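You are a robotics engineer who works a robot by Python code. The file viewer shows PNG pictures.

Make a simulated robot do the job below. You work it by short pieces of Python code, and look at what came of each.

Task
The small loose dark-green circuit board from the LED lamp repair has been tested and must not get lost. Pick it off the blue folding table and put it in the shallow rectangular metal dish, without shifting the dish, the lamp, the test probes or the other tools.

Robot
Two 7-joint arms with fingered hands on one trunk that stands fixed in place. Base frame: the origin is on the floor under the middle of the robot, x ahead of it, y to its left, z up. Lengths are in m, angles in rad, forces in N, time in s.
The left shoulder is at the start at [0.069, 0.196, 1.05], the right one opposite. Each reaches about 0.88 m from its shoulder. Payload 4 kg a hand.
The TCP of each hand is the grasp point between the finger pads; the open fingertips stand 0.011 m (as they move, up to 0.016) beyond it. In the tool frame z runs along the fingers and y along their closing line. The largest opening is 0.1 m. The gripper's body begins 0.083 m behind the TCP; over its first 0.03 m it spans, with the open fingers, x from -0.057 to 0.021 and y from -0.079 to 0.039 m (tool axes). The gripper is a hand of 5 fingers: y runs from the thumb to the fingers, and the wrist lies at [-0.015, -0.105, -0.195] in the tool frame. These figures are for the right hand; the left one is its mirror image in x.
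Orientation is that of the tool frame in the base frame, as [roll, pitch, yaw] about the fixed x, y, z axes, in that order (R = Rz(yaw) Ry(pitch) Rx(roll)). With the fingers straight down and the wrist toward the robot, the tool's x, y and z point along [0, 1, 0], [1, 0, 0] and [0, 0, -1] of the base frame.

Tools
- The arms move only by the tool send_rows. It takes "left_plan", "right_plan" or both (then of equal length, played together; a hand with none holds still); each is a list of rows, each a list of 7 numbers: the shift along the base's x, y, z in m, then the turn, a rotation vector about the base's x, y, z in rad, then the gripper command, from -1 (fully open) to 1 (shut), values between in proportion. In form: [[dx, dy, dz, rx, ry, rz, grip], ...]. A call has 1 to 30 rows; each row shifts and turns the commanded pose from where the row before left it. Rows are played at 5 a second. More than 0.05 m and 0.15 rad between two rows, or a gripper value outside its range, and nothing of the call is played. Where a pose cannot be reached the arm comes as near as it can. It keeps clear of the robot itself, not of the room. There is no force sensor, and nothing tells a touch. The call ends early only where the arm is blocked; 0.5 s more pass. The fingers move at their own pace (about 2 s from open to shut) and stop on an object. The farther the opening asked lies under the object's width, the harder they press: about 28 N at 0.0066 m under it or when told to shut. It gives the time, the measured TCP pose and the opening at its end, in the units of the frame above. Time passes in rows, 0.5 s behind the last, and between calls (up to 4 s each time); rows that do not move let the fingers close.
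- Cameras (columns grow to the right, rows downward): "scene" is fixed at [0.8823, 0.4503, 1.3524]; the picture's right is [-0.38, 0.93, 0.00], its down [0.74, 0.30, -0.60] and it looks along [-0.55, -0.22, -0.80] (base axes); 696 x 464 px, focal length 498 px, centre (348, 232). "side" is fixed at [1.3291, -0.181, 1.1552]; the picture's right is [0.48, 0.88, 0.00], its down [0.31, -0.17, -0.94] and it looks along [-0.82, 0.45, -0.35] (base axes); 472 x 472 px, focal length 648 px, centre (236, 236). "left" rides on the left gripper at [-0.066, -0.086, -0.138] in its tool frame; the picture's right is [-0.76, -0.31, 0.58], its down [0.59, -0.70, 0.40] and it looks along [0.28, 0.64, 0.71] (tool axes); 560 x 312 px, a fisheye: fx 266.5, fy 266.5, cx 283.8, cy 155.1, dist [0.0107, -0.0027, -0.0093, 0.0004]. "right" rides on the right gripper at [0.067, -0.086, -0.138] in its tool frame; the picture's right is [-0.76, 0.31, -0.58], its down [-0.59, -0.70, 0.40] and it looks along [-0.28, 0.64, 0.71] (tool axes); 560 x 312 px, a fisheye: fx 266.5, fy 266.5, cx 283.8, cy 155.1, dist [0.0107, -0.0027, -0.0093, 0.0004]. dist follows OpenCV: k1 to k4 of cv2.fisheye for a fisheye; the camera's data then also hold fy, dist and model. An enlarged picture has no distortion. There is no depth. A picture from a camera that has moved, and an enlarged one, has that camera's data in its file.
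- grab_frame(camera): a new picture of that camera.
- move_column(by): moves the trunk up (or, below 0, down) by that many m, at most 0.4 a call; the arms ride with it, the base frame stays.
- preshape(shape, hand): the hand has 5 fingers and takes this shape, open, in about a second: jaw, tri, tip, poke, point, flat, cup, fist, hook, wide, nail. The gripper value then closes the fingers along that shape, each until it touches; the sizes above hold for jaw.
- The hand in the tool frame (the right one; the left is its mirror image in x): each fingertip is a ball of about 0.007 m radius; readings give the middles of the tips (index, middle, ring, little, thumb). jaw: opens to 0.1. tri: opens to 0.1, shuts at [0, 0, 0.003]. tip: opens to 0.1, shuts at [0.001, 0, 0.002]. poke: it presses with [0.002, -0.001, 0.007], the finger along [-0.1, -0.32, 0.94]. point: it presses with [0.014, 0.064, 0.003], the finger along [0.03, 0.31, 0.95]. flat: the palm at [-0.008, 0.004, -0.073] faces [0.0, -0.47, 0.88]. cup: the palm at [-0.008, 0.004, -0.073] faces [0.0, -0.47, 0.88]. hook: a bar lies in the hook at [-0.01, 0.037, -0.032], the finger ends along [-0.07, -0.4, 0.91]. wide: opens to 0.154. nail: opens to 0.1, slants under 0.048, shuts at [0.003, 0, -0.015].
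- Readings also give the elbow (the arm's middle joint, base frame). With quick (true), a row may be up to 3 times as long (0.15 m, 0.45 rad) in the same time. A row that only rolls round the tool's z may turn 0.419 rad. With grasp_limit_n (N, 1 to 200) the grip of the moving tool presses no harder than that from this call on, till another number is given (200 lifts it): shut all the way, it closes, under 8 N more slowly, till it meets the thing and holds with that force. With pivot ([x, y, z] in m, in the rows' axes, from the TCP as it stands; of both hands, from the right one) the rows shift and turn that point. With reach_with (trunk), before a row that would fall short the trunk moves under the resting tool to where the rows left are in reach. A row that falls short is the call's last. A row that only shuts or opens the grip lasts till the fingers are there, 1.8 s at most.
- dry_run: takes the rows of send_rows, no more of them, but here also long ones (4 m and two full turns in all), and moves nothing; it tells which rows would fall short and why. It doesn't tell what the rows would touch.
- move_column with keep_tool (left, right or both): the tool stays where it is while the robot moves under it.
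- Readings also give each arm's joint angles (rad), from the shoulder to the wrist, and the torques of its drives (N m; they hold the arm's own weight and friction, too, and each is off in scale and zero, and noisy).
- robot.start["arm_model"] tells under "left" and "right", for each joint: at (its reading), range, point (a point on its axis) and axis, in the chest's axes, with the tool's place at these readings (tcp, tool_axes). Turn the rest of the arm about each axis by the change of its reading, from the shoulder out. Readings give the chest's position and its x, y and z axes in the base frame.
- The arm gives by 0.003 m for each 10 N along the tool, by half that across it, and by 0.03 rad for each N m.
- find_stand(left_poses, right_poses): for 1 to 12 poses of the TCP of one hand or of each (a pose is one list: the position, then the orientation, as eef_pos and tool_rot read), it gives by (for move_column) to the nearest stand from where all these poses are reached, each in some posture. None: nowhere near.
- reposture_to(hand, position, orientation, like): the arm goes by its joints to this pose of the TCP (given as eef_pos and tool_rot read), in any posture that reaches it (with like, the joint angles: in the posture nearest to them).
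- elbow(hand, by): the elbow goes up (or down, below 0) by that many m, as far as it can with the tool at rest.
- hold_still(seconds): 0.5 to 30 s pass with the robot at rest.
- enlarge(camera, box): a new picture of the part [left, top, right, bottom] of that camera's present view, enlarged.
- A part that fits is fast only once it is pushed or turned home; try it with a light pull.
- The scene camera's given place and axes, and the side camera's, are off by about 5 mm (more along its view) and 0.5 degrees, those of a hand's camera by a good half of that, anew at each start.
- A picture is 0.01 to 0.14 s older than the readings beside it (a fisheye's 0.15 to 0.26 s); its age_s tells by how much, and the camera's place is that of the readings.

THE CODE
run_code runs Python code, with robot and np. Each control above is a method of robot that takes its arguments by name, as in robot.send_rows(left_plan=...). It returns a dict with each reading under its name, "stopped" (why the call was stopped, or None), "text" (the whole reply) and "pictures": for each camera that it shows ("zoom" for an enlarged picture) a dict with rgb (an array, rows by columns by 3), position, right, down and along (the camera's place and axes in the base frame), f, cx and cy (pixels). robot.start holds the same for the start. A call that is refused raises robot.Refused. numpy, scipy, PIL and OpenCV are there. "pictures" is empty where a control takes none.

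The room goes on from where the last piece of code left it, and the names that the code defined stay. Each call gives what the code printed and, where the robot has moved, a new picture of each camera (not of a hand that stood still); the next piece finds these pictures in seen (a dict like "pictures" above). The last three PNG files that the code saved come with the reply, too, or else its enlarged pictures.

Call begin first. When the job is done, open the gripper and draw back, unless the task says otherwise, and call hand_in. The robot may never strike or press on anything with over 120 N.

Request:
begin()

```text
The code runs in /workdir/runs/start0.
t: 0.0
left_eef_pos: [0.3297, 0.4775, 0.8826]
left_tool_rot: [3.142, 0.001, 1.568]
left_opening: 0.0998
left_shape: jaw
left_fingertips: [[-0.0065, 0.0543, 0.0001], [0.0107, 0.057, 0.0042], [0.0287, 0.0577, 0.0001], [0.0429, 0.0523, -0.021], [-0.0004, -0.058, 0.0026]]
left_joint angles: [-0.415, 0.895, 1.171, 2.265, 1.328, -1.611, 0.056]
left_joint torques: [1.53, 13.4, 5.91, 1.06, 0.0, 0.68, -0.05]
left_elbow: [-0.0282, 0.4811, 0.8827]
right_eef_pos: [0.6172, 0.0918, 0.8003]
right_tool_rot: [-3.141, 0.001, 1.571]
right_opening: 0.0997
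right_shape: jaw
right_fingertips: [[0.006, 0.0551, 0.0001], [-0.0108, 0.0571, 0.0043], [-0.028, 0.0576, 0.0005], [-0.0431, 0.0529, -0.0208], [0.0, -0.0577, 0.0029]]
right_joint angles: [1.449, 0.155, -1.356, 1.51, 0.653, -1.527, 1.269]
right_joint torques: [19.39, -1.79, 7.59, 4.58, -0.53, 0.56, 0.21]
right_elbow: [0.4021, -0.2211, 0.9592]
trunk travel left (down, up): [-0.25, 0.497]
chest position: [0.0491, 0.0008, 1.0535]
chest axes: [[0.9863, 0.0, -0.1652], [0.0, 1.0, -0.0002], [0.1652, 0.0002, 0.9863]]
at 0 s; pictures: scene, right, left, side
```

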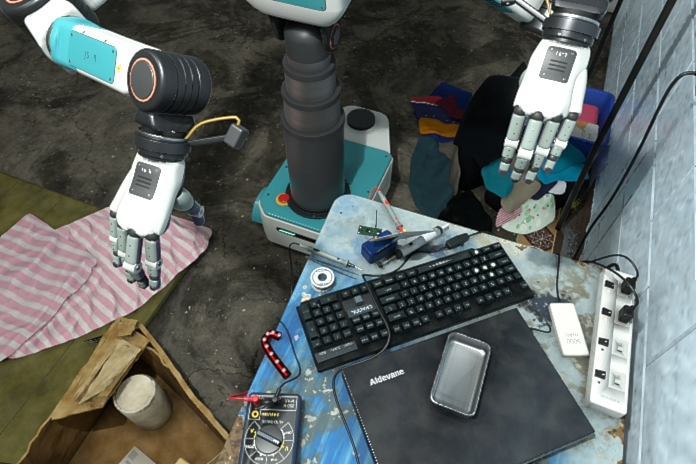

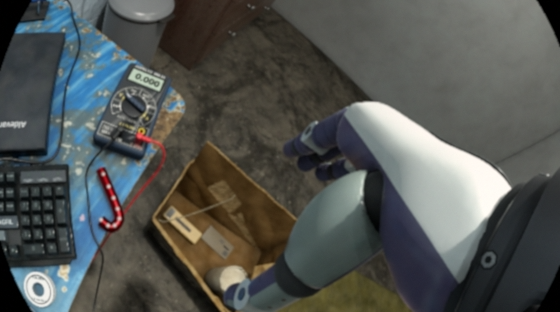

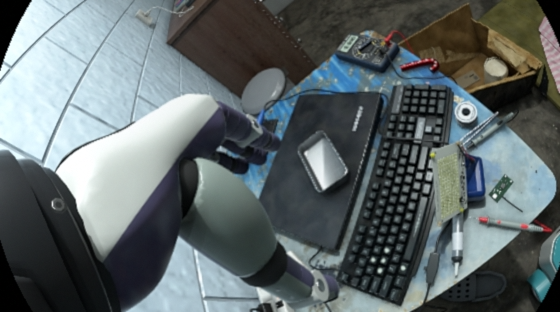

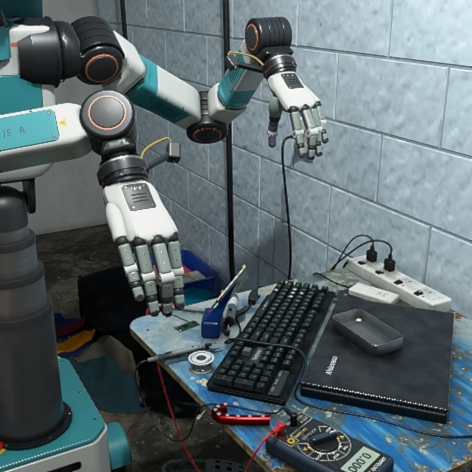

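```python
from PIL import Image
import cv2, json
print(robot.start.keys())
for k,v in robot.start['pictures'].items():
    print(k,{a:(b if a!='rgb' else b.shape) for a,b in v.items()})
z1=robot.enlarge(camera='scene',box=[320,180,440,280])
z2=robot.enlarge(camera='left',box=[430,130,550,250])
z3=robot.enlarge(camera='side',box=[140,270,260,390])
for z in (z1,z2,z3):
    print({a:(b if a!='rgb' else b.shape) for a,b in z['pictures']['zoom'].items()})
```

```text
dict_keys(['stopped', 'text', 't', 'left_eef_pos', 'left_tool_rot', 'left_opening', 'left_shape', 'left_fingertips', 'left_joint angles', 'left_joint torques', 'left_elbow', 'right_eef_pos', 'right_tool_rot', 'right_opening', 'right_shape', 'right_fingertips', 'right_joint angles', 'right_joint torques', 'right_elbow', 'trunk travel left (down, up)', 'chest position', 'chest axes', 'pictures', 'arm_model'])
scene {'position': array([0.8823, 0.4503, 1.3524]), 'right': array([-0.3761,  0.9266,  0.    ]), 'down': array([ 0.7446,  0.3023, -0.5952]), 'along': array([-0.5515, -0.2239, -0.8036]), 'f': 497.6, 'cx': 348.0, 'cy': 232.0, 'age_s': 0.019, 'rgb': (464, 696, 3)}
right {'position': array([0.5317, 0.1572, 0.938 ]), 'right': array([ 0.3075, -0.7562,  0.5776]), 'down': array([-0.702 , -0.59  , -0.3988]), 'along': array([ 0.6424, -0.2828, -0.7123]), 'f': 266.5, 'cx': 283.8, 'cy': 155.1, 'fy': 266.5, 'dist': array([ 0.0107, -0.0027, -0.0093,  0.0004]), 'model': 'fisheye', 'age_s': 0.235, 'rgb': (312, 560, 3)}
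left {'position': array([0.2421, 0.4119, 1.0202]), 'right': array([-0.3087, -0.7559, -0.5773]), 'down': array([-0.7017,  0.5907, -0.3983]), 'along': array([ 0.6421,  0.2821, -0.7128]), 'f': 266.5, 'cx': 283.8, 'cy': 155.1, 'fy': 266.5, 'dist': array([ 0.0107, -0.0027, -0.0093,  0.0004]), 'model': 'fisheye', 'age_s': 0.234, 'rgb': (312, 560, 3)}
side {'position': array([ 1.3291, -0.181 ,  1.1552]), 'right': array([0.4788, 0.8779, 0.    ]), 'down': array([ 0.311 , -0.1696, -0.9352]), 'along': array([-0.821 ,  0.4478, -0.3542]), 'f': 648.4, 'cx': 236.0, 'cy': 236.0, 'age_s': 0.032, 'rgb': (472, 472, 3)}
{'position': array([0.8823, 0.4503, 1.3524]), 'right': array([-0.3761,  0.9266,  0.    ]), 'down': array([ 0.7446,  0.3023, -0.5952]), 'along': array([-0.5515, -0.2239, -0.8036]), 'f': 2308.8, 'cx': 199.5, 'cy': 241.3, 'age_s': 0.019, 'rgb': (464, 696, 3)}
{'position': array([0.2421, 0.4119, 1.0202]), 'right': array([-0.3087, -0.7559, -0.5773]), 'down': array([-0.7017,  0.5907, -0.3983]), 'along': array([ 0.6421,  0.2821, -0.7128]), 'f': 513.9, 'cx': -314.2, 'cy': 162.0, 'age_s': 0.234, 'rgb': (560, 560, 3)}
{'position': array([ 1.3291, -0.181 ,  1.1552]), 'right': array([0.4788, 0.8779, 0.    ]), 'down': array([ 0.311 , -0.1696, -0.9352]), 'along': array([-0.821 ,  0.4478, -0.3542]), 'f': 2550.4, 'cx': 377.6, 'cy': -133.7, 'age_s': 0.032, 'rgb': (472, 472, 3)}
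at 0 s; pictures: 002_zoom.png, 003_zoom.png, 004_zoom.png
```

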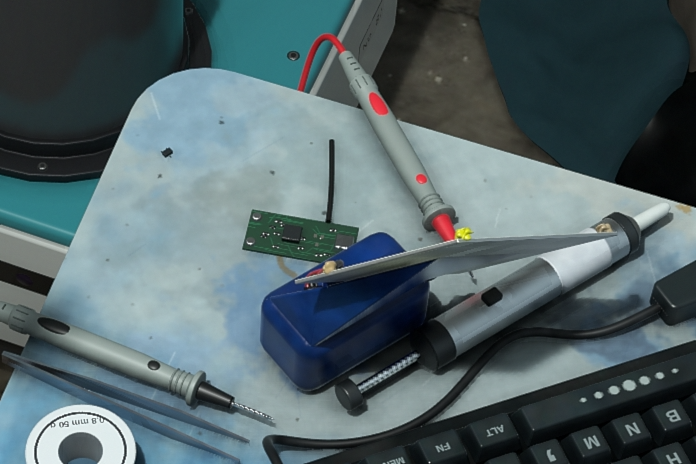

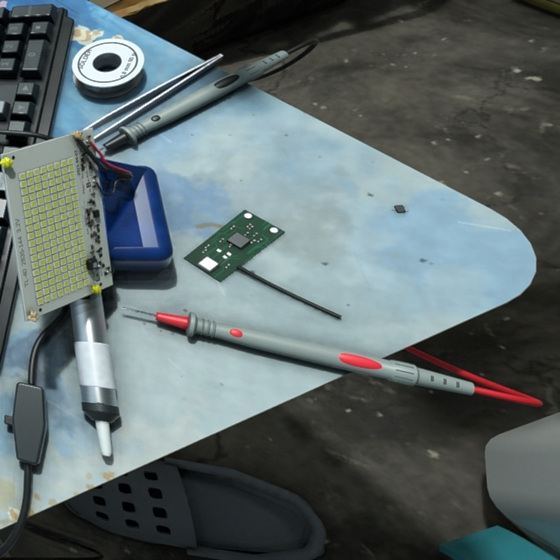

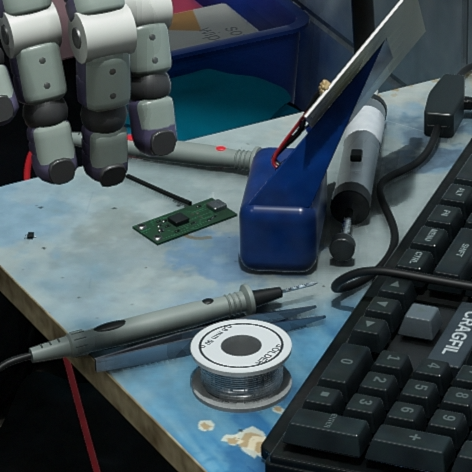

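```python
def ray(p,u,v):
    if p.get('model')=='fisheye':
        K=np.array([[p['f'],0,p['cx']],[0,p['fy'],p['cy']],[0,0,1]])
        x,y=cv2.fisheye.undistortPoints(np.array([[[u,v]]],float),K,np.array(p['dist'],float))[0,0]
    else:
        x=(u-p['cx'])/p['f'];y=(v-p['cy'])/p['f']
    d=x*np.array(p['right'])+y*np.array(p['down'])+np.array(p['along'])
    return np.array(p['position']),d/np.linalg.norm(d)
def tri(*obs):
    A=np.zeros((3,3));b=np.zeros(3);R=[]
    for p,u,v in obs:
        o,d=ray(p,u,v);M=np.eye(3)-np.outer(d,d);A+=M;b+=M@o;R.append((o,M))
    X=np.linalg.solve(A,b)
    return X,[round(float(np.linalg.norm(M@(X-o))),4) for o,M in R]
def onz(p,u,v,z):
    o,d=ray(p,u,v);return o+d*(z-o[2])/d[2]
def proj(p,X):
    q=np.array(X,float)-p['position'];x,y,z=q@p['right'],q@p['down'],q@p['along']
    if p.get('model')=='fisheye':
        r=np.hypot(x,y);th=np.arctan2(r,z);k=p['dist'];td=th*(1+k[0]*th**2+k[1]*th**4+k[2]*th**6+k[3]*th**8)
        return np.array([p['cx']+p['f']*td*x/r,p['cy']+p['fy']*td*y/r])
    return np.array([p['cx']+p['f']*x/z,p['cy']+p['f']*y/z])
np.set_printoptions(precision=4,suppress=True)
S,L,D=[z['pictures']['zoom'] for z in (z1,z2,z3)]
print('chip',tri((S,291,232),(L,238,240),(D,178,217)))
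print('tiny chip',tri((S,167,152),(L,400,208),(D,30,235)))
print('c1',tri((S,243,249),(L,245,209),(D,157,245)))
print('c2',tri((S,252,209),(L,285,232),(D,133,227)))
print('c3',tri((S,359,227),(L,220,282),(D,213,197)))
print('c4',tri((L,184,258),(D,237,214)))
print('wire root',tri((S,328,222),(L,238,268),(D,190,205)))
print('wire end',tri((S,332,140),(L,341,317)))
print('spool',tri((S,80,447),(L,108,62),(D,241,345)))
z4=robot.enlarge(camera='scene',box=[400,310,520,430])
z5=robot.enlarge(camera='left',box=[270,110,370,210])
z6=robot.enlarge(camera='side',box=[315,280,415,380])
```

```text
chip (array([0.3115, 0.2629, 0.5516]), [0.0017, 0.0012, 0.0011])
tiny chip (array([0.2886, 0.1944, 0.5488]), [0.0015, 0.0008, 0.001])
c1 (array([0.3257, 0.2452, 0.5481]), [0.0012, 0.0006, 0.0008])
c2 (array([0.3041, 0.2416, 0.5484]), [0.0014, 0.0009, 0.001])
c3 (array([0.2958, 0.2887, 0.5487]), [0.0017, 0.0011, 0.0011])
c4 (array([0.3161, 0.2927, 0.549 ]), [0.0002, 0.0002])
wire root (array([0.2982, 0.2752, 0.5487]), [0.0018, 0.0011, 0.0011])
wire end (array([0.2533, 0.2593, 0.545 ]), [0.0001, 0.0001])
spool (array([0.4562, 0.2269, 0.5686]), [0.0007, 0.0004, 0.0006])
at 0 s; pictures: 005_zoom.png, 006_zoom.png, 007_zoom.png
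```

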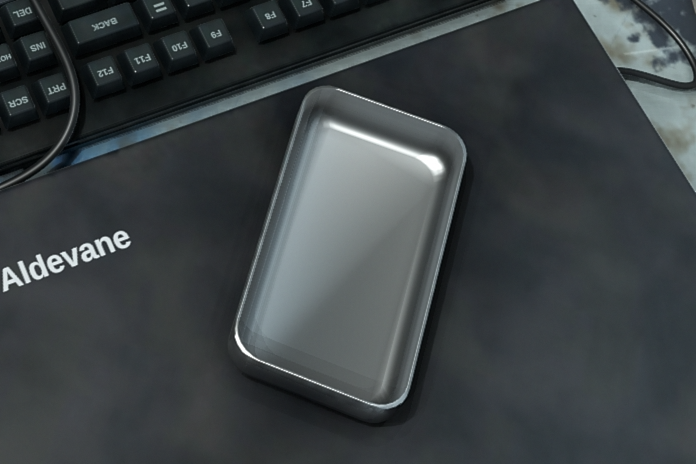

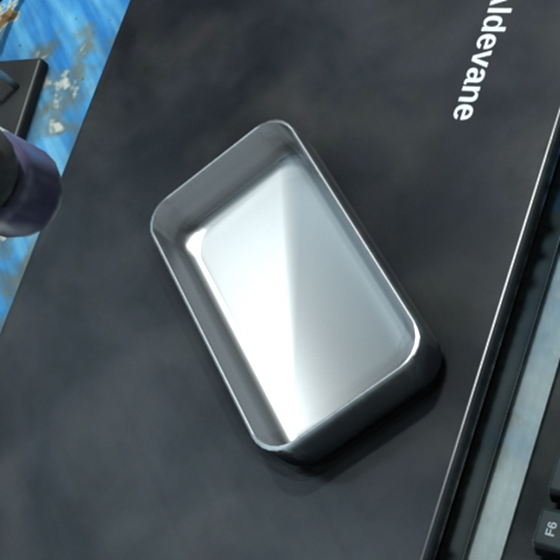

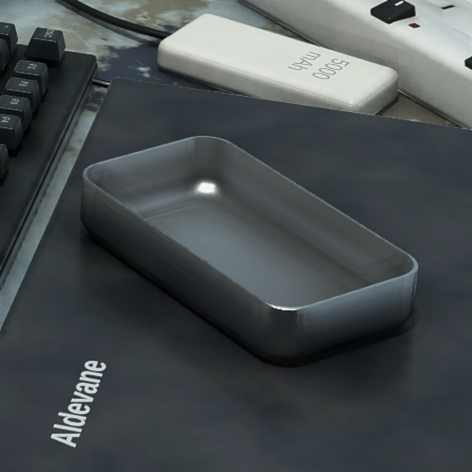

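```python
S2,L2,D2=[z['pictures']['zoom'] for z in (z4,z5,z6)]
print('d1',tri((S2,315,89),(L2,417,345),(D2,86,172)))
print('d2',tri((S2,462,138),(L2,265,447),(D2,215,137)))
print('d3',tri((S2,398,404),(L2,152,222),(D2,417,266)))
print('d4',tri((S2,240,349),(L2,281,121),(D2,285,309)))
print('laptop e', tri((S2,123,240),(L2,463,113),(D2,93,368)))
# lamp
print('panel yellow near',tri((S,463,234),(L,97,289)))
print('panel low corner',tri((S,297,281),(L,88,130),(D,304,112)))
print('panel far top',tri((S,615,234),(L,29,322)))
print('probe tip',[onz(L,122,313,0.55),onz(L,165,319,0.553),onz(L,200,326,0.555),onz(L,470,388,0.555)])
print('lamp base top',tri((S,386,234),(L,172,262),(D,255,150)))
print('lamp base top2',tri((S,263,305),(L,152,169),(D,243,205)))
for nm,(u,v) in dict(a=(172,268),b=(115,272)).items(): print(nm,onz(L,u,v,0.547))
print('lamp bottom', onz(D,240,268,.547), onz(D,315,270,.547), onz(S,262,345,.547), onz(S,305,392,.547))
print('probe2',tri((S,274,421),(D,317,284)),tri((S,153,366),(D,208,301),(L,156,118)), tri((S,53,326),(L,227,82),(D,110,325)))
print(json.dumps(robot.start['arm_model'],default=lambda o:np.array(o).tolist()))
```

```text
d1 (array([0.4922, 0.4768, 0.6008]), [0.0021, 0.0019, 0.0005])
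d2 (array([0.4921, 0.5394, 0.6016]), [0.0023, 0.0025, 0.0005])
d3 (array([0.6072, 0.5403, 0.6004]), [0.002, 0.0023, 0.0005])
d4 (array([0.6091, 0.4771, 0.6   ]), [0.0013, 0.0009, 0.0009])
laptop e (array([0.5762, 0.4203, 0.5762]), [0.0008, 0.0017, 0.0011])
panel yellow near (array([0.3169, 0.3449, 0.5919]), [0.0075, 0.0075])
panel low corner (array([0.3923, 0.2931, 0.636 ]), [0.0019, 0.002, 0.002])
panel far top (array([0.3136, 0.3981, 0.6188]), [0.001, 0.001])
probe tip [array([0.304 , 0.3457, 0.55  ]), array([0.2897, 0.3294, 0.553 ]), array([0.278 , 0.3181, 0.555 ]), array([0.2059, 0.2511, 0.555 ])]
lamp base top (array([0.3139, 0.3054, 0.5775]), [0.003, 0.0015, 0.0027])
lamp base top2 (array([0.3687, 0.2716, 0.581 ]), [0.0037, 0.0019, 0.0029])
a [0.3145 0.3021 0.547 ]
b [0.3286 0.3296 0.547 ]
lamp bottom [0.3615 0.2722 0.547 ] [0.3803 0.3027 0.547 ] [0.3699 0.2706 0.547 ] [0.3851 0.2956 0.547 ]
probe2 (array([0.4081, 0.2901, 0.5565]), [0.0008, 0.0008]) (array([0.4031, 0.2361, 0.5596]), [0.0013, 0.001, 0.0008]) (array([0.3995, 0.1894, 0.5584]), [0.0015, 0.0009, 0.0011])
{"left": {"at": [-0.41486, 0.89466, 1.17181, 2.26614, 1.32802, -1.61164, 0.0555], "range": [[-1.15192, 2.96706], [-0.40143, 2.56563], [-2.56563, 2.56563], [0.03491, 2.51327], [-2.86234, 2.86234], [-2.00713, 2.00713], [-3.00197, 3.00197]], "point": [[0.0195, 0.125, 0.0003], [0.0195, 0.196, 0.0003], [-0.0064, 0.2763, -0.0587], [-0.0473, 0.4813, -0.181], [0.0259, 0.5049, -0.1084], [0.1674, 0.4926, 0.0536], [0.2073, 0.4926, 0.0158]], "axis": [[0.0, -1.0, -0.0002], [0.9153, 0.0001, -0.4027], [0.252, -0.7801, 0.5727], [0.7214, -0.243, -0.6485], [-0.6567, 0.0571, -0.752], [-0.0399, -0.9984, -0.0409], [-0.7257, 0.0008, 0.688]], "slides": [false, false, false, false, false, false, false], "tcp": [0.3034, 0.4775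, -0.1213], "tool_axes": [[0.0017, 1.0, 0.0007], [0.9862, -0.0018, 0.1655], [0.1655, 0.0004, -0.9862]]}, "right": {"at": [1.4481, 0.15481, -1.35612, 1.50884, 0.65345, -1.52699, 1.26903], "range": [[-1.15192, 2.96706], [-0.40143, 2.56563], [-2.56563, 2.56563], [0.03491, 2.51327], [-2.86234, 2.86234], [-2.00713, 2.00713], [-3.00197, 3.00197]], "point": [[0.0196, -0.1254, 0.0002], [0.0196, -0.1964, 0.0002], [0.1205, -0.2122, -0.0122], [0.3615, -0.2199, -0.0353], [0.4148, -0.1297, -0.0205], [0.4656, 0.0758, 0.0194], [0.5055, 0.0758, -0.0185]], "axis": [[0.0, -1.0, -0.0002], [-0.122, 0.0002, -0.9925], [0.9807, -0.1542, -0.1206], [0.0866, -0.2106, 0.9737], [0.2359, 0.9539, 0.1853], [0.6572, -0.2971, 0.6927], [0.7255, 0.0002, -0.6882]], "slides": [false, false, false, false, false, false, false], "tcp": [0.6016, 0.0908, -0.1555], "tool_axes": [[-0.0002, 1.0, 0.0], [0.9863, 0.0002, 0.1652], [0.1652, 0.0001, -0.9863]]}}
at 0 s; pictures: none, as the robot has not moved
```

```python
from scipy.spatial.transform import Rotation as Rot
def P(x,y,z,yawdeg): return [x,y,z,np.pi,0,np.pi/2+np.radians(yawdeg)]
for yd in (0,30,45,60,90):
    r=robot.find_stand(right_poses=[P(0.55,0.508,0.59,yd),P(0.55,0.508,0.68,yd)])
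    print(yd,r['text'])
r=robot.find_stand(right_poses=[P(0.31,0.26,0.54,11),P(0.31,0.26,0.7,11)]);print(r['text'])
r=robot.find_stand(left_poses=[P(0.31,0.26,0.54,11),P(0.31,0.26,0.7,11)]);print(r['text'])
r=robot.find_stand(left_poses=[P(0.31,0.26,0.54,-169),P(0.31,0.26,0.7,-169)]);print(r['text'])
r=robot.preshape(shape='nail',hand='right');print(r['text'])
```

```text
0 by: None
30 by: None
45 by: None
60 by: None
90 by: None
by: -0.1
by: 0.1
by: 0.0
t: 0.9
left_eef_pos: [0.3296, 0.4775, 0.8826]
left_tool_rot: [3.142, 0.001, 1.568]
left_opening: 0.0998
left_shape: jaw
left_fingertips: [[-0.0065, 0.0543, 0.0001], [0.0107, 0.057, 0.0042], [0.0287, 0.0577, 0.0001], [0.0429, 0.0523, -0.021], [-0.0004, -0.058, 0.0026]]
left_joint angles: [-0.415, 0.895, 1.171, 2.265, 1.328, -1.611, 0.056]
left_joint torques: [1.88, 13.51, 5.79, 1.08, -0.03, 0.69, -0.07]
left_elbow: [-0.0282, 0.4811, 0.8827]
right_eef_pos: [0.6172, 0.0918, 0.8004]
right_tool_rot: [-3.141, 0.001, 1.571]
right_opening: 0.0996
right_shape: nail
right_fingertips: [[0.0007, 0.055, 0.0], [-0.0094, -0.0108, -0.0302], [-0.0236, -0.0153, -0.0349], [-0.0351, -0.014, -0.042], [0.0, -0.0577, 0.0029]]
right_joint angles: [1.449, 0.155, -1.356, 1.51, 0.653, -1.527, 1.269]
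right_joint torques: [18.95, -1.77, 7.51, 4.38, -0.49, 0.52, 0.2]
right_elbow: [0.4021, -0.2211, 0.9592]
trunk travel left (down, up): [-0.25, 0.497]
chest position: [0.0491, 0.0008, 1.0535]
chest axes: [[0.9863, 0.0, -0.1652], [0.0, 1.0, -0.0002], [0.1652, 0.0002, 0.9863]]
at 1 s; pictures: scene, side
```

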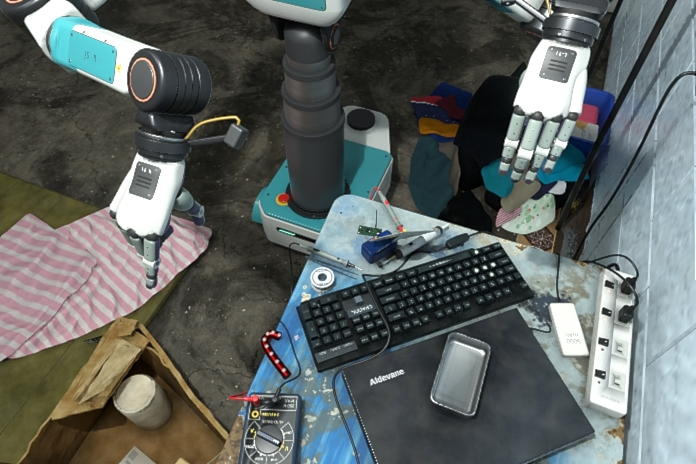

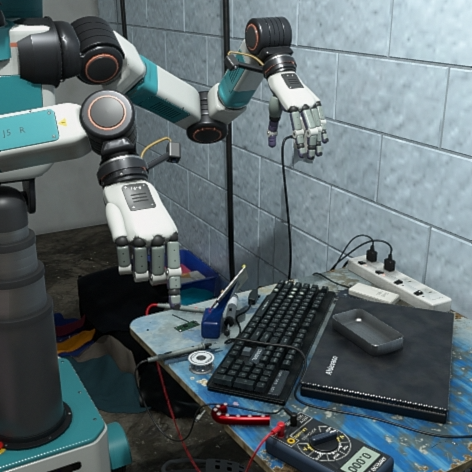

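```python
def g(op): return 1-2*op/0.1
def show(r,h):
    print(r['stopped'],'t',r['t'],h,r[h+'_eef_pos'],r[h+'_tool_rot'],'open',r[h+'_opening'],'tips',r[h+'_fingertips'],'q',r[h+'_joint angles'],'tau',r[h+'_joint torques'],'elbow',r[h+'_elbow'])
for op in (0.048,0.04,0.032,0.022,0.01,0.032):
    r=robot.send_rows(right_plan=[[0,0,0,0,0,0,g(op)]]);show(r,'right')
za=robot.enlarge(camera='side',box=[80,170,230,320])
zb=robot.enlarge(camera='scene',box=[70,150,250,300])
zc=robot.grab_frame(camera='right')
Image.fromarray(za['pictures']['zoom']['rgb']).save('a.png');Image.fromarray(zb['pictures']['zoom']['rgb']).save('b.png')
```

```text
None t 2.6 right [0.6172, 0.0918, 0.8003] [-3.141, 0.001, 1.571] open 0.0476 tips [[0.0009, 0.03, -0.0132], [-0.0092, -0.0121, -0.0327], [-0.0244, -0.0174, -0.041], [-0.0331, -0.0166, -0.0487], [0.0015, -0.0296, -0.0134]] q [1.449, 0.155, -1.356, 1.51, 0.653, -1.527, 1.269] tau [18.71, -1.76, 7.53, 4.01, -0.44, 0.51, 0.26] elbow [0.4021, -0.2211, 0.9592]
None t 3.5 right [0.6172, 0.0918, 0.8003] [-3.141, 0.001, 1.571] open 0.0399 tips [[0.0025, 0.0274, -0.0142], [-0.0092, -0.0121, -0.0327], [-0.0229, -0.017, -0.041], [-0.0331, -0.0166, -0.0487], [0.0016, -0.0269, -0.0144]] q [1.449, 0.155, -1.356, 1.508, 0.653, -1.527, 1.269] tau [18.79, -1.86, 7.52, 4.26, -0.48, 0.48, 0.23] elbow [0.4021, -0.2211, 0.9592]
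None t 4.5 right [0.6172, 0.0918, 0.8003] [-3.141, 0.001, 1.571] open 0.0312 tips [[0.0021, 0.0222, -0.014], [-0.0087, -0.0109, -0.032], [-0.0229, -0.017, -0.041], [-0.0331, -0.0166, -0.0487], [0.0016, -0.0234, -0.0147]] q [1.449, 0.155, -1.356, 1.51, 0.653, -1.527, 1.269] tau [18.73, -1.64, 7.41, 4.57, -0.51, 0.48, 0.21] elbow [0.4021, -0.2211, 0.9592]
None t 5.8 right [0.6172, 0.0918, 0.8003] [-3.141, 0.001, 1.571] open 0.0214 tips [[0.0035, 0.0176, -0.0135], [-0.0092, -0.0108, -0.0324], [-0.0234, -0.0169, -0.0411], [-0.0331, -0.0166, -0.0487], [0.0014, -0.0186, -0.0154]] q [1.449, 0.155, -1.356, 1.508, 0.653, -1.527, 1.269] tau [19.36, -1.89, 7.54, 4.05, -0.5, 0.47, 0.29] elbow [0.4021, -0.2211, 0.9592]
None t 7.1 right [0.6172, 0.0918, 0.8003] [-3.141, 0.001, 1.571] open 0.0097 tips [[0.0039, 0.0121, -0.0153], [-0.0089, -0.0112, -0.0319], [-0.0234, -0.0169, -0.0411], [-0.0331, -0.0166, -0.0487], [0.0039, -0.0129, -0.015]] q [1.449, 0.155, -1.356, 1.508, 0.653, -1.527, 1.269] tau [19.31, -1.53, 7.5, 4.15, -0.45, 0.49, 0.22] elbow [0.4021, -0.2211, 0.9592]
None t 8.0 right [0.6172, 0.0918, 0.8003] [-3.141, 0.001, 1.571] open 0.0322 tips [[0.0028, 0.0229, -0.0138], [-0.0089, -0.0112, -0.0319], [-0.0234, -0.0169, -0.0411], [-0.0331, -0.0166, -0.0487], [0.0016, -0.0241, -0.0148]] q [1.449, 0.155, -1.356, 1.51, 0.653, -1.527, 1.269] tau [18.85, -1.69, 7.84, 4.23, -0.49, 0.54, 0.23] elbow [0.4021, -0.2211, 0.9592]
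at 8 s; pictures: scene, right, side, a.png, b.png
```

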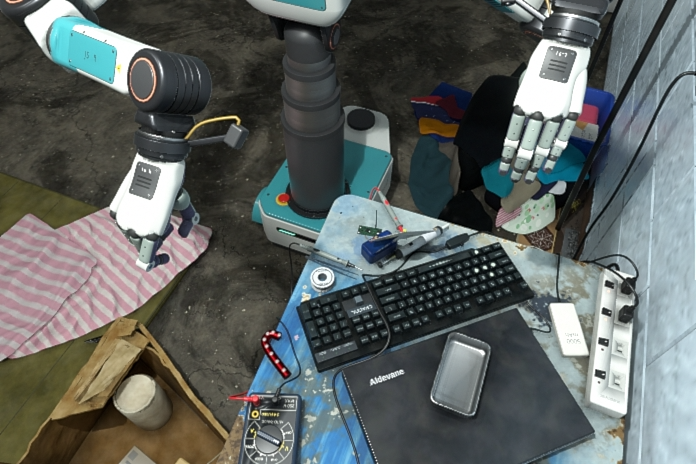

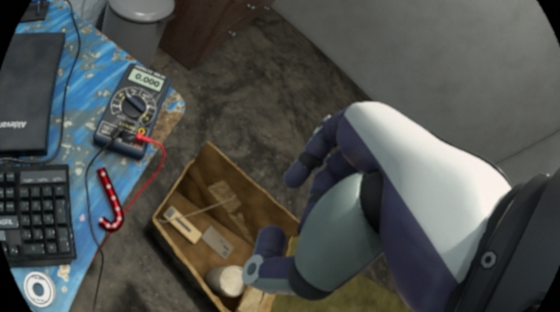

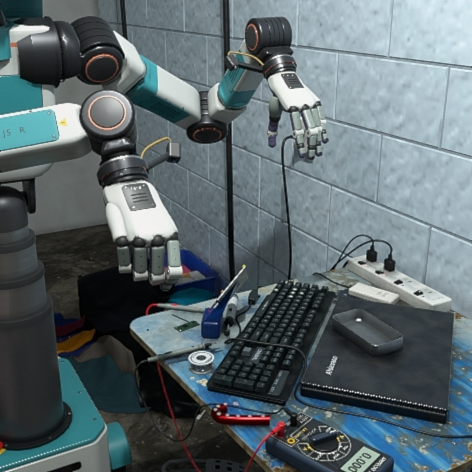

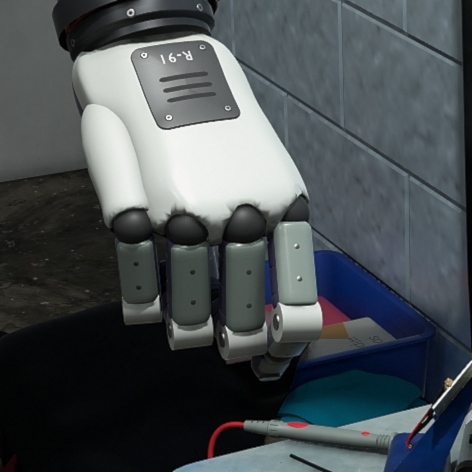

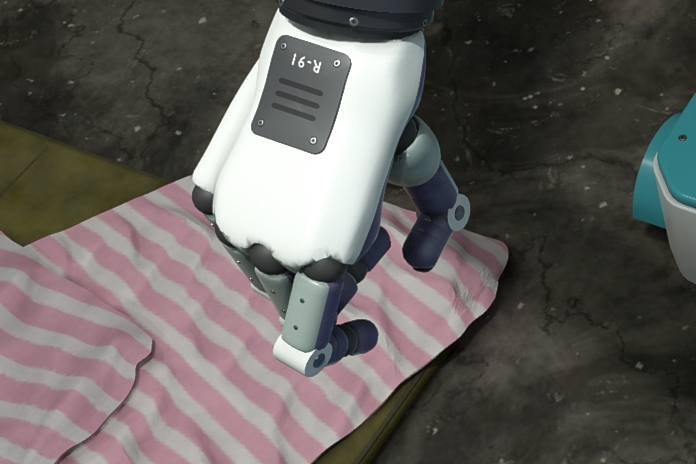

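```python
A=za['pictures']['zoom'];B=zb['pictures']['zoom'];C=zc['pictures']['right']
def Rm(r,h): return Rot.from_euler('xyz',r[h+'_tool_rot']).as_matrix()
def totool(X,r,h): return Rm(r,h).T@(np.array(X)-np.array(r[h+'_eef_pos']))
for nm,obs in dict(pip=[(B,300,355),(A,300,322)],thumbip=[(B,459,212),(C,254,269)],idxtip=[(B,362,336),(C,297,177)],mcp=[(B,322,268),(A,297,210)],screw=[(B,313,141),(A,227,108)]).items():
    X,e=tri(*obs);print(nm,totool(X,r,'right'),e)
def ortho(p,z,x0,x1,y0,y1,s=3000):
    # picture: up = +x, left = +y
    xs=x1-np.arange(int((x1-x0)*s))/s; ys=y1-np.arange(int((y1-y0)*s))/s
    X,Y=np.meshgrid(xs,ys,indexing='ij');Q=np.stack([X,Y,np.full_like(X,z)],-1)-p['position']
    x,y,zz=Q@p['right'],Q@p['down'],Q@p['along']
    if p.get('model')=='fisheye':
        rr=np.hypot(x,y);th=np.arctan2(rr,zz);k=p['dist'];td=th*(1+k[0]*th**2+k[1]*th**4+k[2]*th**6+k[3]*th**8)
        u=p['cx']+p['f']*td*x/rr;v=p['cy']+p['fy']*td*y/rr
    else: u=p['cx']+p['f']*x/zz;v=p['cy']+p['f']*y/zz
    im=cv2.remap(np.ascontiguousarray(p['rgb']),u.astype(np.float32),v.astype(np.float32),cv2.INTER_CUBIC)
    st=0.02
    for xx in np.arange(np.ceil(x0/st)*st,x1,st):
        j=int((x1-xx)*s);cv2.line(im,(0,j),(8,j),(255,255,0),1);cv2.putText(im,'%.2f'%xx,(10,j+4),0,0.35,(255,255,0),1)
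        for yy in np.arange(np.ceil(y0/st)*st,y1,st):
            cv2.circle(im,(int((y1-yy)*s),j),1,(255,0,255),-1)
    for yy in np.arange(np.ceil(y0/st)*st,y1,st):
        i=int((y1-yy)*s);cv2.line(im,(i,0),(i,8),(255,255,0),1);cv2.putText(im,'%.2f'%yy,(i-14,20),0,0.35,(255,255,0),1)
    return im
Image.fromarray(ortho(L,0.548,0.22,0.46,0.13,0.40)).save('a.png')
Image.fromarray(ortho(S,0.548,0.22,0.46,0.13,0.40)).save('b.png')
Image.fromarray(ortho(D,0.548,0.22,0.46,0.13,0.40)).save('c.png')
```

```text
pip [ 0.0037  0.0529 -0.0392] [0.0001, 0.0001]
thumbip [ 0.005  -0.0482 -0.0118] [0.0001, 0.0001]
idxtip [-0.0001  0.0222 -0.0084] [0.0009, 0.0009]
mcp [ 0.0131  0.0319 -0.076 ] [0.0001, 0.0001]
screw [-0.0011 -0.0002 -0.11  ] [0.0004, 0.0004]
at 8 s; pictures: a.png, b.png, c.png
```

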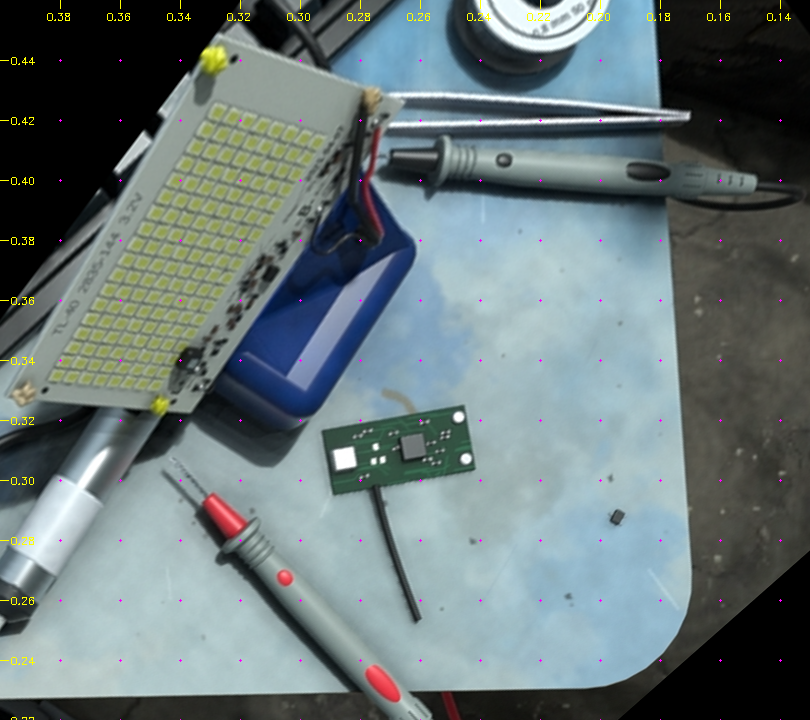

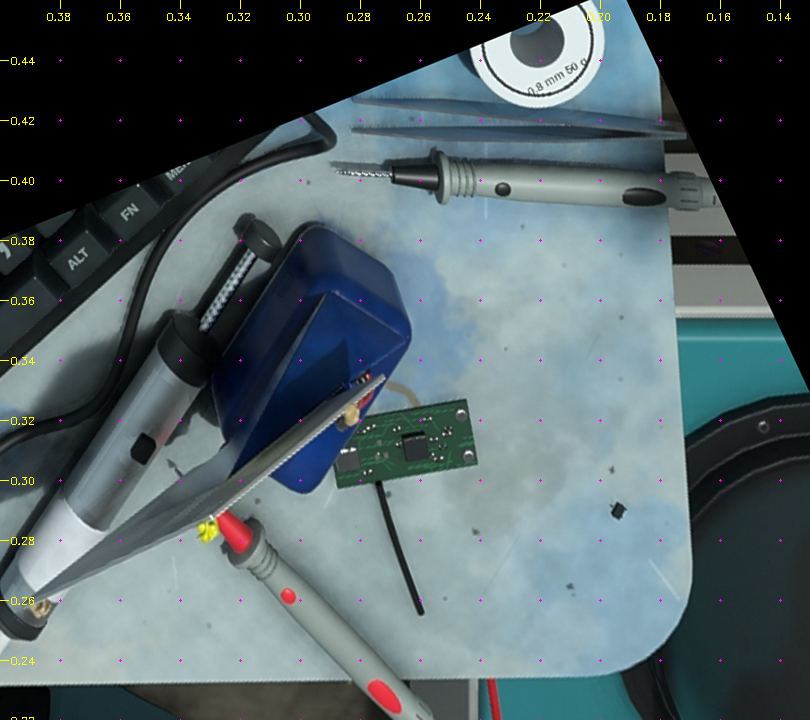

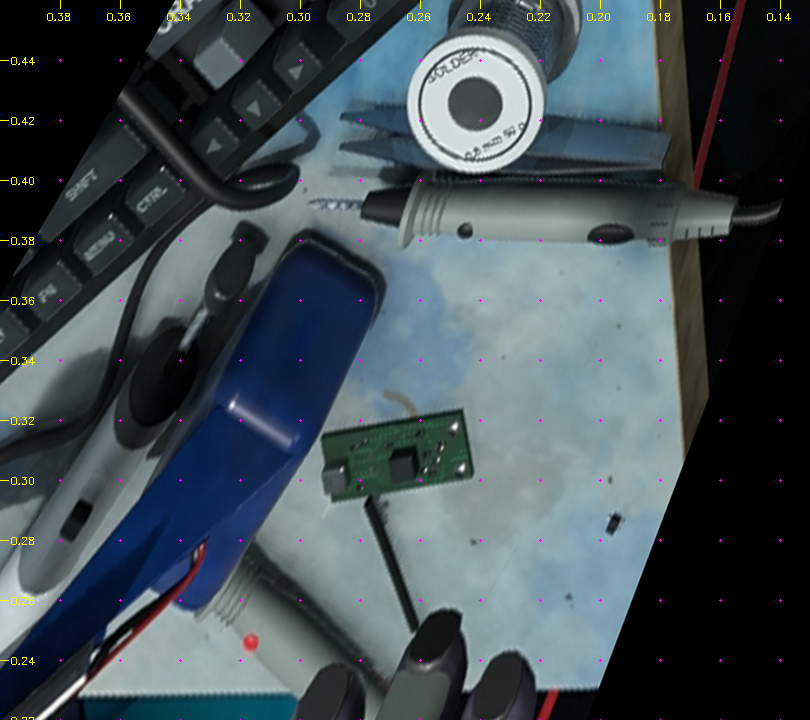

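```python
def RR(yaw=0,lean=0,pitch=0):
    # yaw about base z; lean about the tool's y; pitch about the tool's x (degrees)
    R0=np.array([[0,1,0],[1,0,0],[0,0,-1]],float).T
    return Rot.from_euler('z',yaw,degrees=True).as_matrix()@R0@Rot.from_euler('y',lean,degrees=True).as_matrix()@Rot.from_euler('x',pitch,degrees=True).as_matrix()
def pose(p,R): return list(map(float,p))+list(map(float,Rot.from_matrix(R).as_euler('xyz')))
for p,ang in [((0.62,0.38,0.575),(30,0,0)),((0.60,0.33,0.575),(30,0,0)),((0.54,0.50,0.59),(20,25,0)),((0.54,0.50,0.59),(55,0,-25)),((0.54,0.50,0.59),(55,0,-45)),((0.54,0.50,0.59),(0,45,0))]:
    print(p,ang,robot.find_stand(right_poses=[pose(p,RR(*ang))])['text'])
last=r
def rows_to(h,p,R,grip,step=0.04,astep=0.12,frm=None):
    p0,R0=(np.array(last[h+'_eef_pos']),Rm(last,h)) if frm is None else frm
    dp=np.array(p,float)-p0;rv=Rot.from_matrix(R@R0.T).as_rotvec()
    n=int(max(1,np.ceil(np.linalg.norm(dp)/step),np.ceil(np.linalg.norm(rv)/astep)))
    return [list(map(float,dp/n))+list(map(float,rv/n))+[float(grip)] for _ in range(n)]
def go(h,p,R,grip,step=0.04,astep=0.12,dry=False,**kw):
    global last
    rows=rows_to(h,p,R,grip,step,astep)
    if dry: print(robot.dry_run(**{h+'_plan':rows[:30]})['text']);return
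    while rows:
        last=robot.send_rows(**{h+'_plan':rows[:30]},**kw);rows=rows[30:]
        if last['stopped']: break
    show(last,h);return last
side=robot.start['pictures']['side']
pt=np.array([0.55,0.38,0.85]);vx=pt+[0,0,0.03]-side['position'];vx/=np.linalg.norm(vx)
vz=np.array([0,0,-1.]);vz-=vx*(vz@vx);vz/=np.linalg.norm(vz);Rp=np.stack([vx,np.cross(vz,vx),vz],1)
print(Rp)
go('left',pt,Rp,g(0.032),dry=True)
```

```text
(0.62, 0.38, 0.575) (30, 0, 0) by: None
(0.6, 0.33, 0.575) (30, 0, 0) by: -0.2
(0.54, 0.5, 0.59) (20, 25, 0) by: None
(0.54, 0.5, 0.59) (55, 0, -25) by: None
(0.54, 0.5, 0.59) (55, 0, -45) by: None
(0.54, 0.5, 0.59) (0, 45, 0) by: None
[[-0.7801  0.5843  0.2236]
 [ 0.5617  0.8115 -0.161 ]
 [-0.2756  0.     -0.9613]]
every row is in reach
left fingertips at the last pose, as now bent (base frame): [[0.586, 0.422, 0.853], [0.575, 0.432, 0.844], [0.561, 0.443, 0.843], [0.542, 0.451, 0.859], [0.516, 0.333, 0.848]]
at 8 s; pictures: scene, side
```

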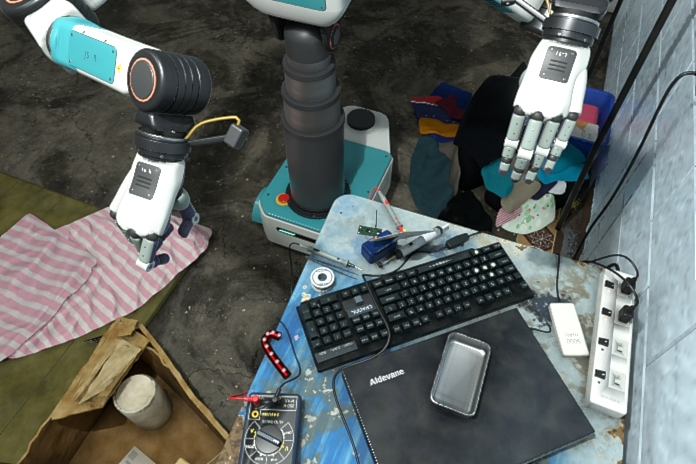

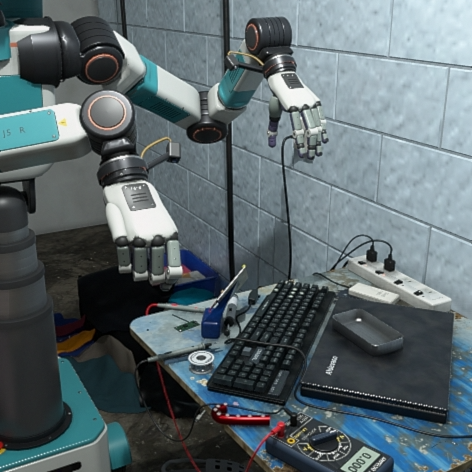

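```python
last=robot.preshape(shape='nail',hand='left')
pt=np.array([0.55,0.43,0.85]);vx=pt+[0,0,0.03]-side['position'];vx/=np.linalg.norm(vx)
vz=np.array([0,0,-1.]);vz-=vx*(vz@vx);vz/=np.linalg.norm(vz);Rp=np.stack([vx,np.cross(vz,vx),vz],1)
go('left',pt,Rp,g(0.032))
last=robot.send_rows(left_plan=[[0,0,0,0,0,0,g(0.032)]]*3);show(last,'left')
def zoom_at(cam,X,half,ref=None):
    p=robot.grab_frame(camera=cam)['pictures'][cam] if ref is None else ref
    u,v=proj(p,X);H,W=p['rgb'].shape[:2]
    u=min(max(u,half),W-half);v=min(max(v,half),H-half)
    return robot.enlarge(camera=cam,box=[int(u-half),int(v-half),int(u+half),int(v+half)])['pictures']['zoom']
def toolgrid(p,r,h,xt=0.0,k=2):
    im=cv2.resize(p['rgb'],None,fx=k,fy=k,interpolation=cv2.INTER_CUBIC);R=Rm(r,h);o=np.array(r[h+'_eef_pos'])
    for y in np.arange(-0.07,0.071,0.01):
        for z in np.arange(-0.1,0.011,0.01):
            u,v=(proj(p,o+R@[xt,y,z])+0.5)*k
            cv2.circle(im,(int(u),int(v)),2,(255,255,0) if abs(y)<1e-6 or abs(z)<1e-6 else (255,0,255),-1)
    for t in r[h+'_fingertips']:
        u,v=(proj(p,o+R@t)+0.5)*k;cv2.circle(im,(int(u),int(v)),int(0.007*p['f']*k/np.linalg.norm(o-p['position'])),(0,255,0),1)
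    return im
Z=zoom_at('side',pt+[0,0,0.04],55)
Image.fromarray(toolgrid(Z,last,'left')).save('a.png')
```

```text
None t 11.1 left [0.5485, 0.4314, 0.8509] [3.138, 0.269, 2.476] open 0.0336 tips [[-0.0016, 0.0228, -0.0142], [0.0084, -0.0121, -0.0323], [0.0238, -0.0171, -0.0413], [0.0338, -0.0152, -0.049], [-0.0019, -0.0235, -0.0162]] q [-0.422, 1.89, 0.361, 1.991, 0.984, -1.026, 1.866] tau [11.14, 12.83, 7.95, -1.98, -0.95, 0.2, -0.03] elbow [0.1572, 0.5207, 1.1334]
None t 12.6 left [0.5486, 0.4311, 0.8513] [3.138, 0.271, 2.474] open 0.0324 tips [[-0.002, 0.0235, -0.0135], [0.0084, -0.0121, -0.0323], [0.0238, -0.0171, -0.0413], [0.0327, -0.016, -0.0494], [-0.0019, -0.0235, -0.0162]] q [-0.419, 1.887, 0.361, 1.995, 0.983, -1.03, 1.862] tau [12.07, 12.21, 7.51, -1.29, -0.87, 0.1, -0.08] elbow [0.1548, 0.5193, 1.1339]
at 13 s; pictures: scene, left, side, a.png
```

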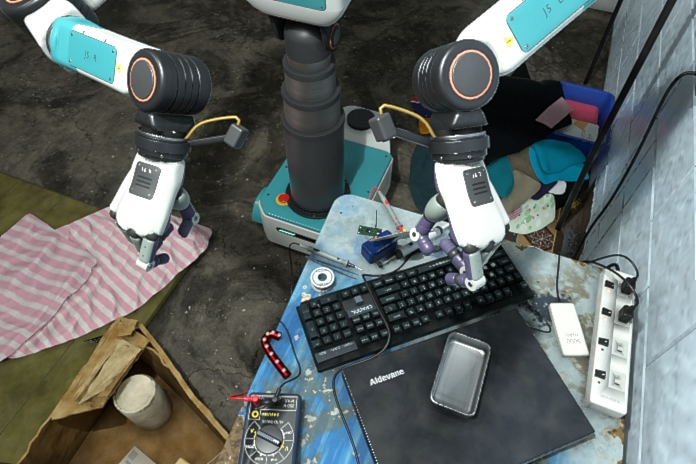

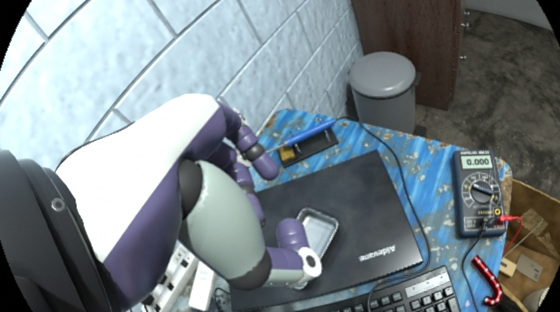

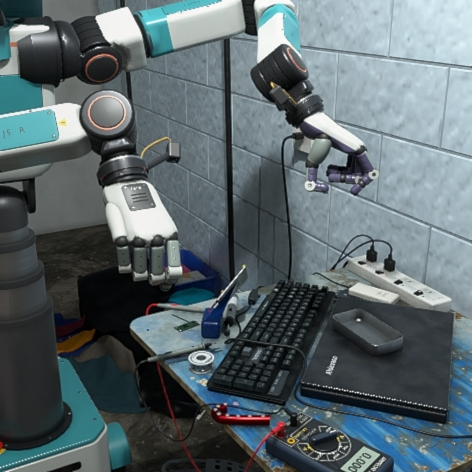

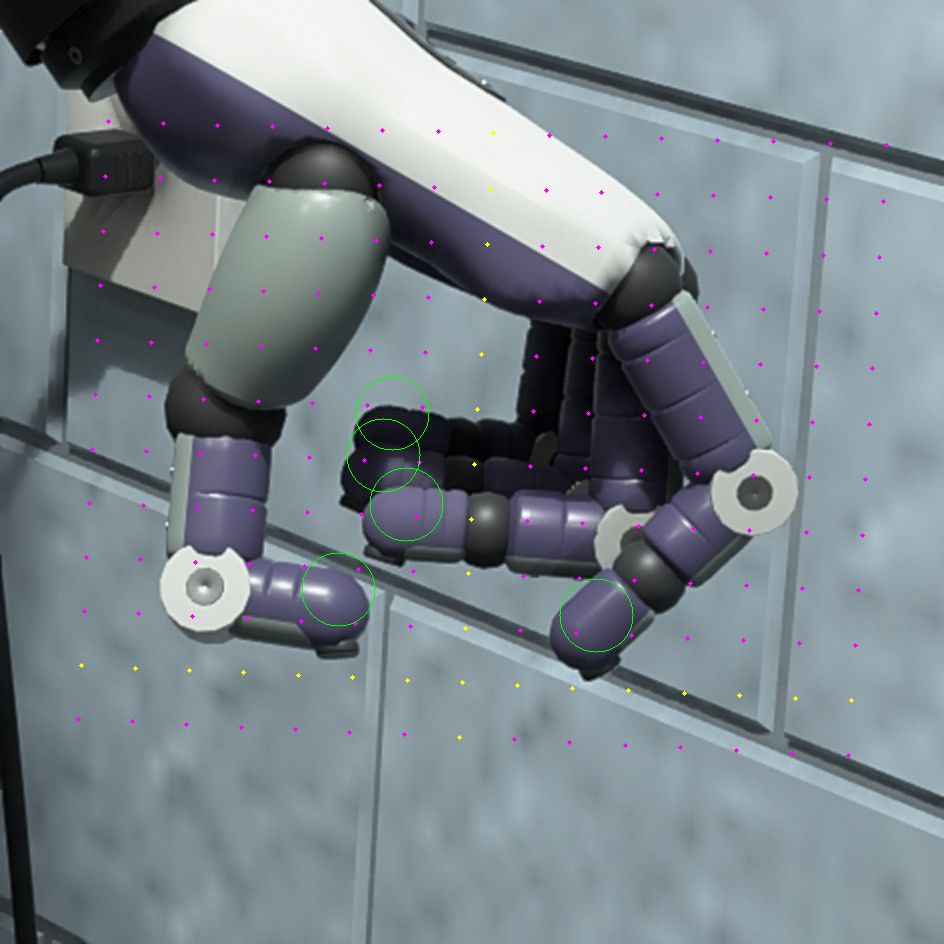

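```python
print('yellow top',tri((S,463,234),(L,7,161)))
print('yellow low',tri((S,297,281),(L,97,289)))
print('tan1',tri((S,330,267),(L,80,137),(D,325,88)))
print('tan2',tri((S,603,228),(L,31,315)))
for yw,ln in ((0,0),(10,0),(-20,0),(-30,0),(0,-20),(0,20)):
    R=RR(yw,ln)
    print(yw,ln,'z axis',R[:,2],[robot.find_stand(left_poses=[pose((0.31,0.245,z),R)])['text'] for z in (0.54,0.6,0.66,0.72)])
print(robot.find_stand(left_poses=[pose((0.55,0.508,z),RR(0)) for z in (0.57,0.72)])['text'])
```

```text
yellow top (array([0.3838, 0.3512, 0.6827]), [0.0004, 0.0004])
yellow low (array([0.3299, 0.3086, 0.5412]), [0.0366, 0.0366])
tan1 (array([0.3882, 0.304 , 0.6447]), [0.0011, 0.0008, 0.001])
tan2 (array([0.3158, 0.394 , 0.623 ]), [0.0017, 0.0017])
0 0 z axis [ 0.  0. -1.] ['by: 0.0', 'by: 0.0', 'by: 0.1', 'by: 0.1']
10 0 z axis [ 0.  0. -1.] ['by: 0.0', 'by: 0.0', 'by: 0.1', 'by: 0.1']
-20 0 z axis [ 0.  0. -1.] ['by: 0.0', 'by: 0.0', 'by: 0.0', 'by: 0.1']
-30 0 z axis [ 0.  0. -1.] ['by: 0.0', 'by: 0.0', 'by: 0.0', 'by: 0.1']
0 -20 z axis [ 0.     -0.342  -0.9397] ['by: 0.0', 'by: 0.0', 'by: 0.0', 'by: 0.1']
0 20 z axis [ 0.      0.342  -0.9397] ['by: 0.0', 'by: 0.0', 'by: 0.1', 'by: 0.1']
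by: -0.1
at 13 s; pictures: scene, side
```

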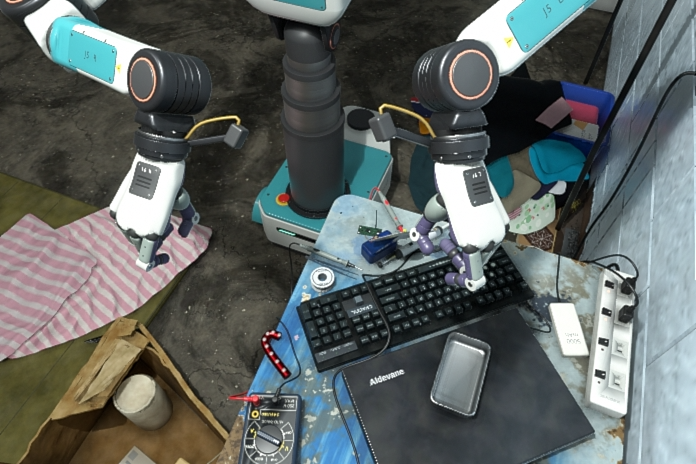

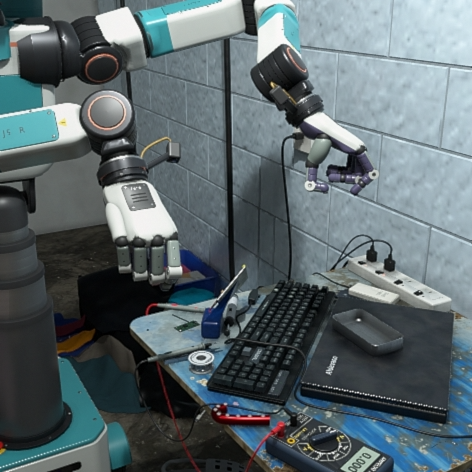

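```python
last=robot.move_column(by=0.08);show(last,'left');print(last['chest position'],last['trunk travel left (down, up)'])
go('right',(0.5,-0.12,0.88),RR(20),g(0.032),dry=True)
go('left',(0.33,0.27,0.76),RR(-10),g(0.032),dry=True)
```

```text
None t 14.1 left [0.5495, 0.4312, 0.9292] [3.137, 0.267, 2.475] open 0.0324 tips [[-0.002, 0.0235, -0.0135], [0.0084, -0.0121, -0.0323], [0.0238, -0.0171, -0.0413], [0.0327, -0.016, -0.0494], [-0.0019, -0.0235, -0.0162]] q [-0.543, 1.984, 0.363, 1.923, 1.023, -0.953, 1.897] tau [13.51, 11.27, 7.56, -1.95, -0.69, 0.05, -0.1] elbow [0.16, 0.5052, 1.231]
[0.0317, 0.0001, 1.1334] [-0.33, 0.417]
every row is in reach
right fingertips at the last pose, as now bent (base frame): [[0.52, -0.11, 0.896], [0.492, -0.134, 0.914], [0.492, -0.149, 0.923], [0.496, -0.158, 0.931], [0.477, -0.127, 0.897]]
every row is in reach
left fingertips at the last pose, as now bent (base frame): [[0.354, 0.263, 0.775], [0.321, 0.28, 0.793], [0.318, 0.296, 0.802], [0.321, 0.305, 0.81], [0.307, 0.272, 0.778]]
at 14 s; pictures: scene, right, left, side
```

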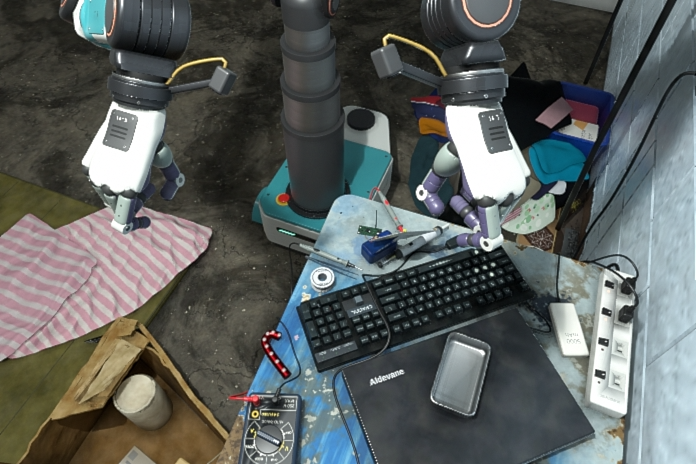

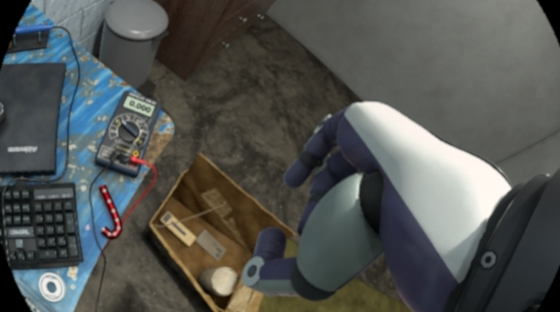

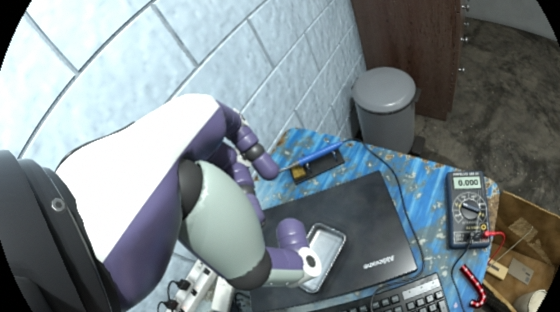

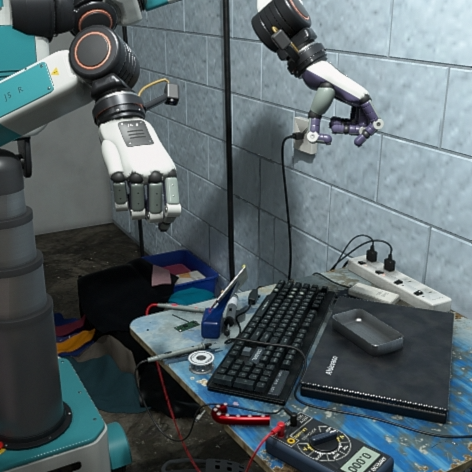

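```python
go('right',(0.5,-0.12,0.88),RR(20),g(0.032))
go('left',(0.33,0.30,0.76),RR(-10),g(0.032))
last=robot.hold_still(seconds=0.5);show(last,'left')
views=[]
def snap(h,X=(0.305,0.255,0.548),half=55):
    p=zoom_at(h,X,half);views.append((h,p,dict(last)));return p
V1=snap('left')
Image.fromarray(V1['rgb']).save('a.png')
```

```text
None t 16.0 right [0.4999, -0.1207, 0.882] [3.141, 0.005, 1.917] open 0.0325 tips [[0.0028, 0.0229, -0.0138], [-0.0089, -0.0112, -0.0319], [-0.0234, -0.0169, -0.0411], [-0.0331, -0.0166, -0.0487], [0.0016, -0.0241, -0.0148]] q [0.801, 0.719, -0.696, 2.18, 0.721, -1.548, 0.618] tau [13.73, 3.88, 5.88, 5.29, -0.08, 0.78, 0.24] elbow [0.2437, -0.4097, 0.9405]
None t 18.4 left [0.3281, 0.2977, 0.7595] [-3.134, -0.001, 1.398] open 0.0324 tips [[-0.0023, 0.023, -0.0141], [0.0084, -0.0121, -0.0323], [0.0238, -0.0171, -0.0413], [0.0327, -0.016, -0.0494], [-0.0019, -0.0235, -0.0162]] q [-0.752, 1.232, 0.243, 2.443, 0.48, -0.86, 0.789] tau [3.78, 9.11, 5.57, 3.5, -0.37, 0.43, -0.01] elbow [-0.0136, 0.5232, 1.0384]
None t 18.9 left [0.3282, 0.2979, 0.7597] [-3.133, 0.001, 1.4] open 0.0324 tips [[-0.0023, 0.023, -0.0141], [0.0084, -0.0121, -0.0323], [0.0238, -0.0171, -0.0413], [0.0327, -0.016, -0.0494], [-0.0019, -0.0235, -0.0162]] q [-0.752, 1.232, 0.244, 2.442, 0.483, -0.86, 0.791] tau [3.48, 9.24, 5.35, 3.07, -0.44, 0.5, -0.03] elbow [-0.0107, 0.5211, 1.0416]
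at 19 s; pictures: scene, right, left, side, a.png
```

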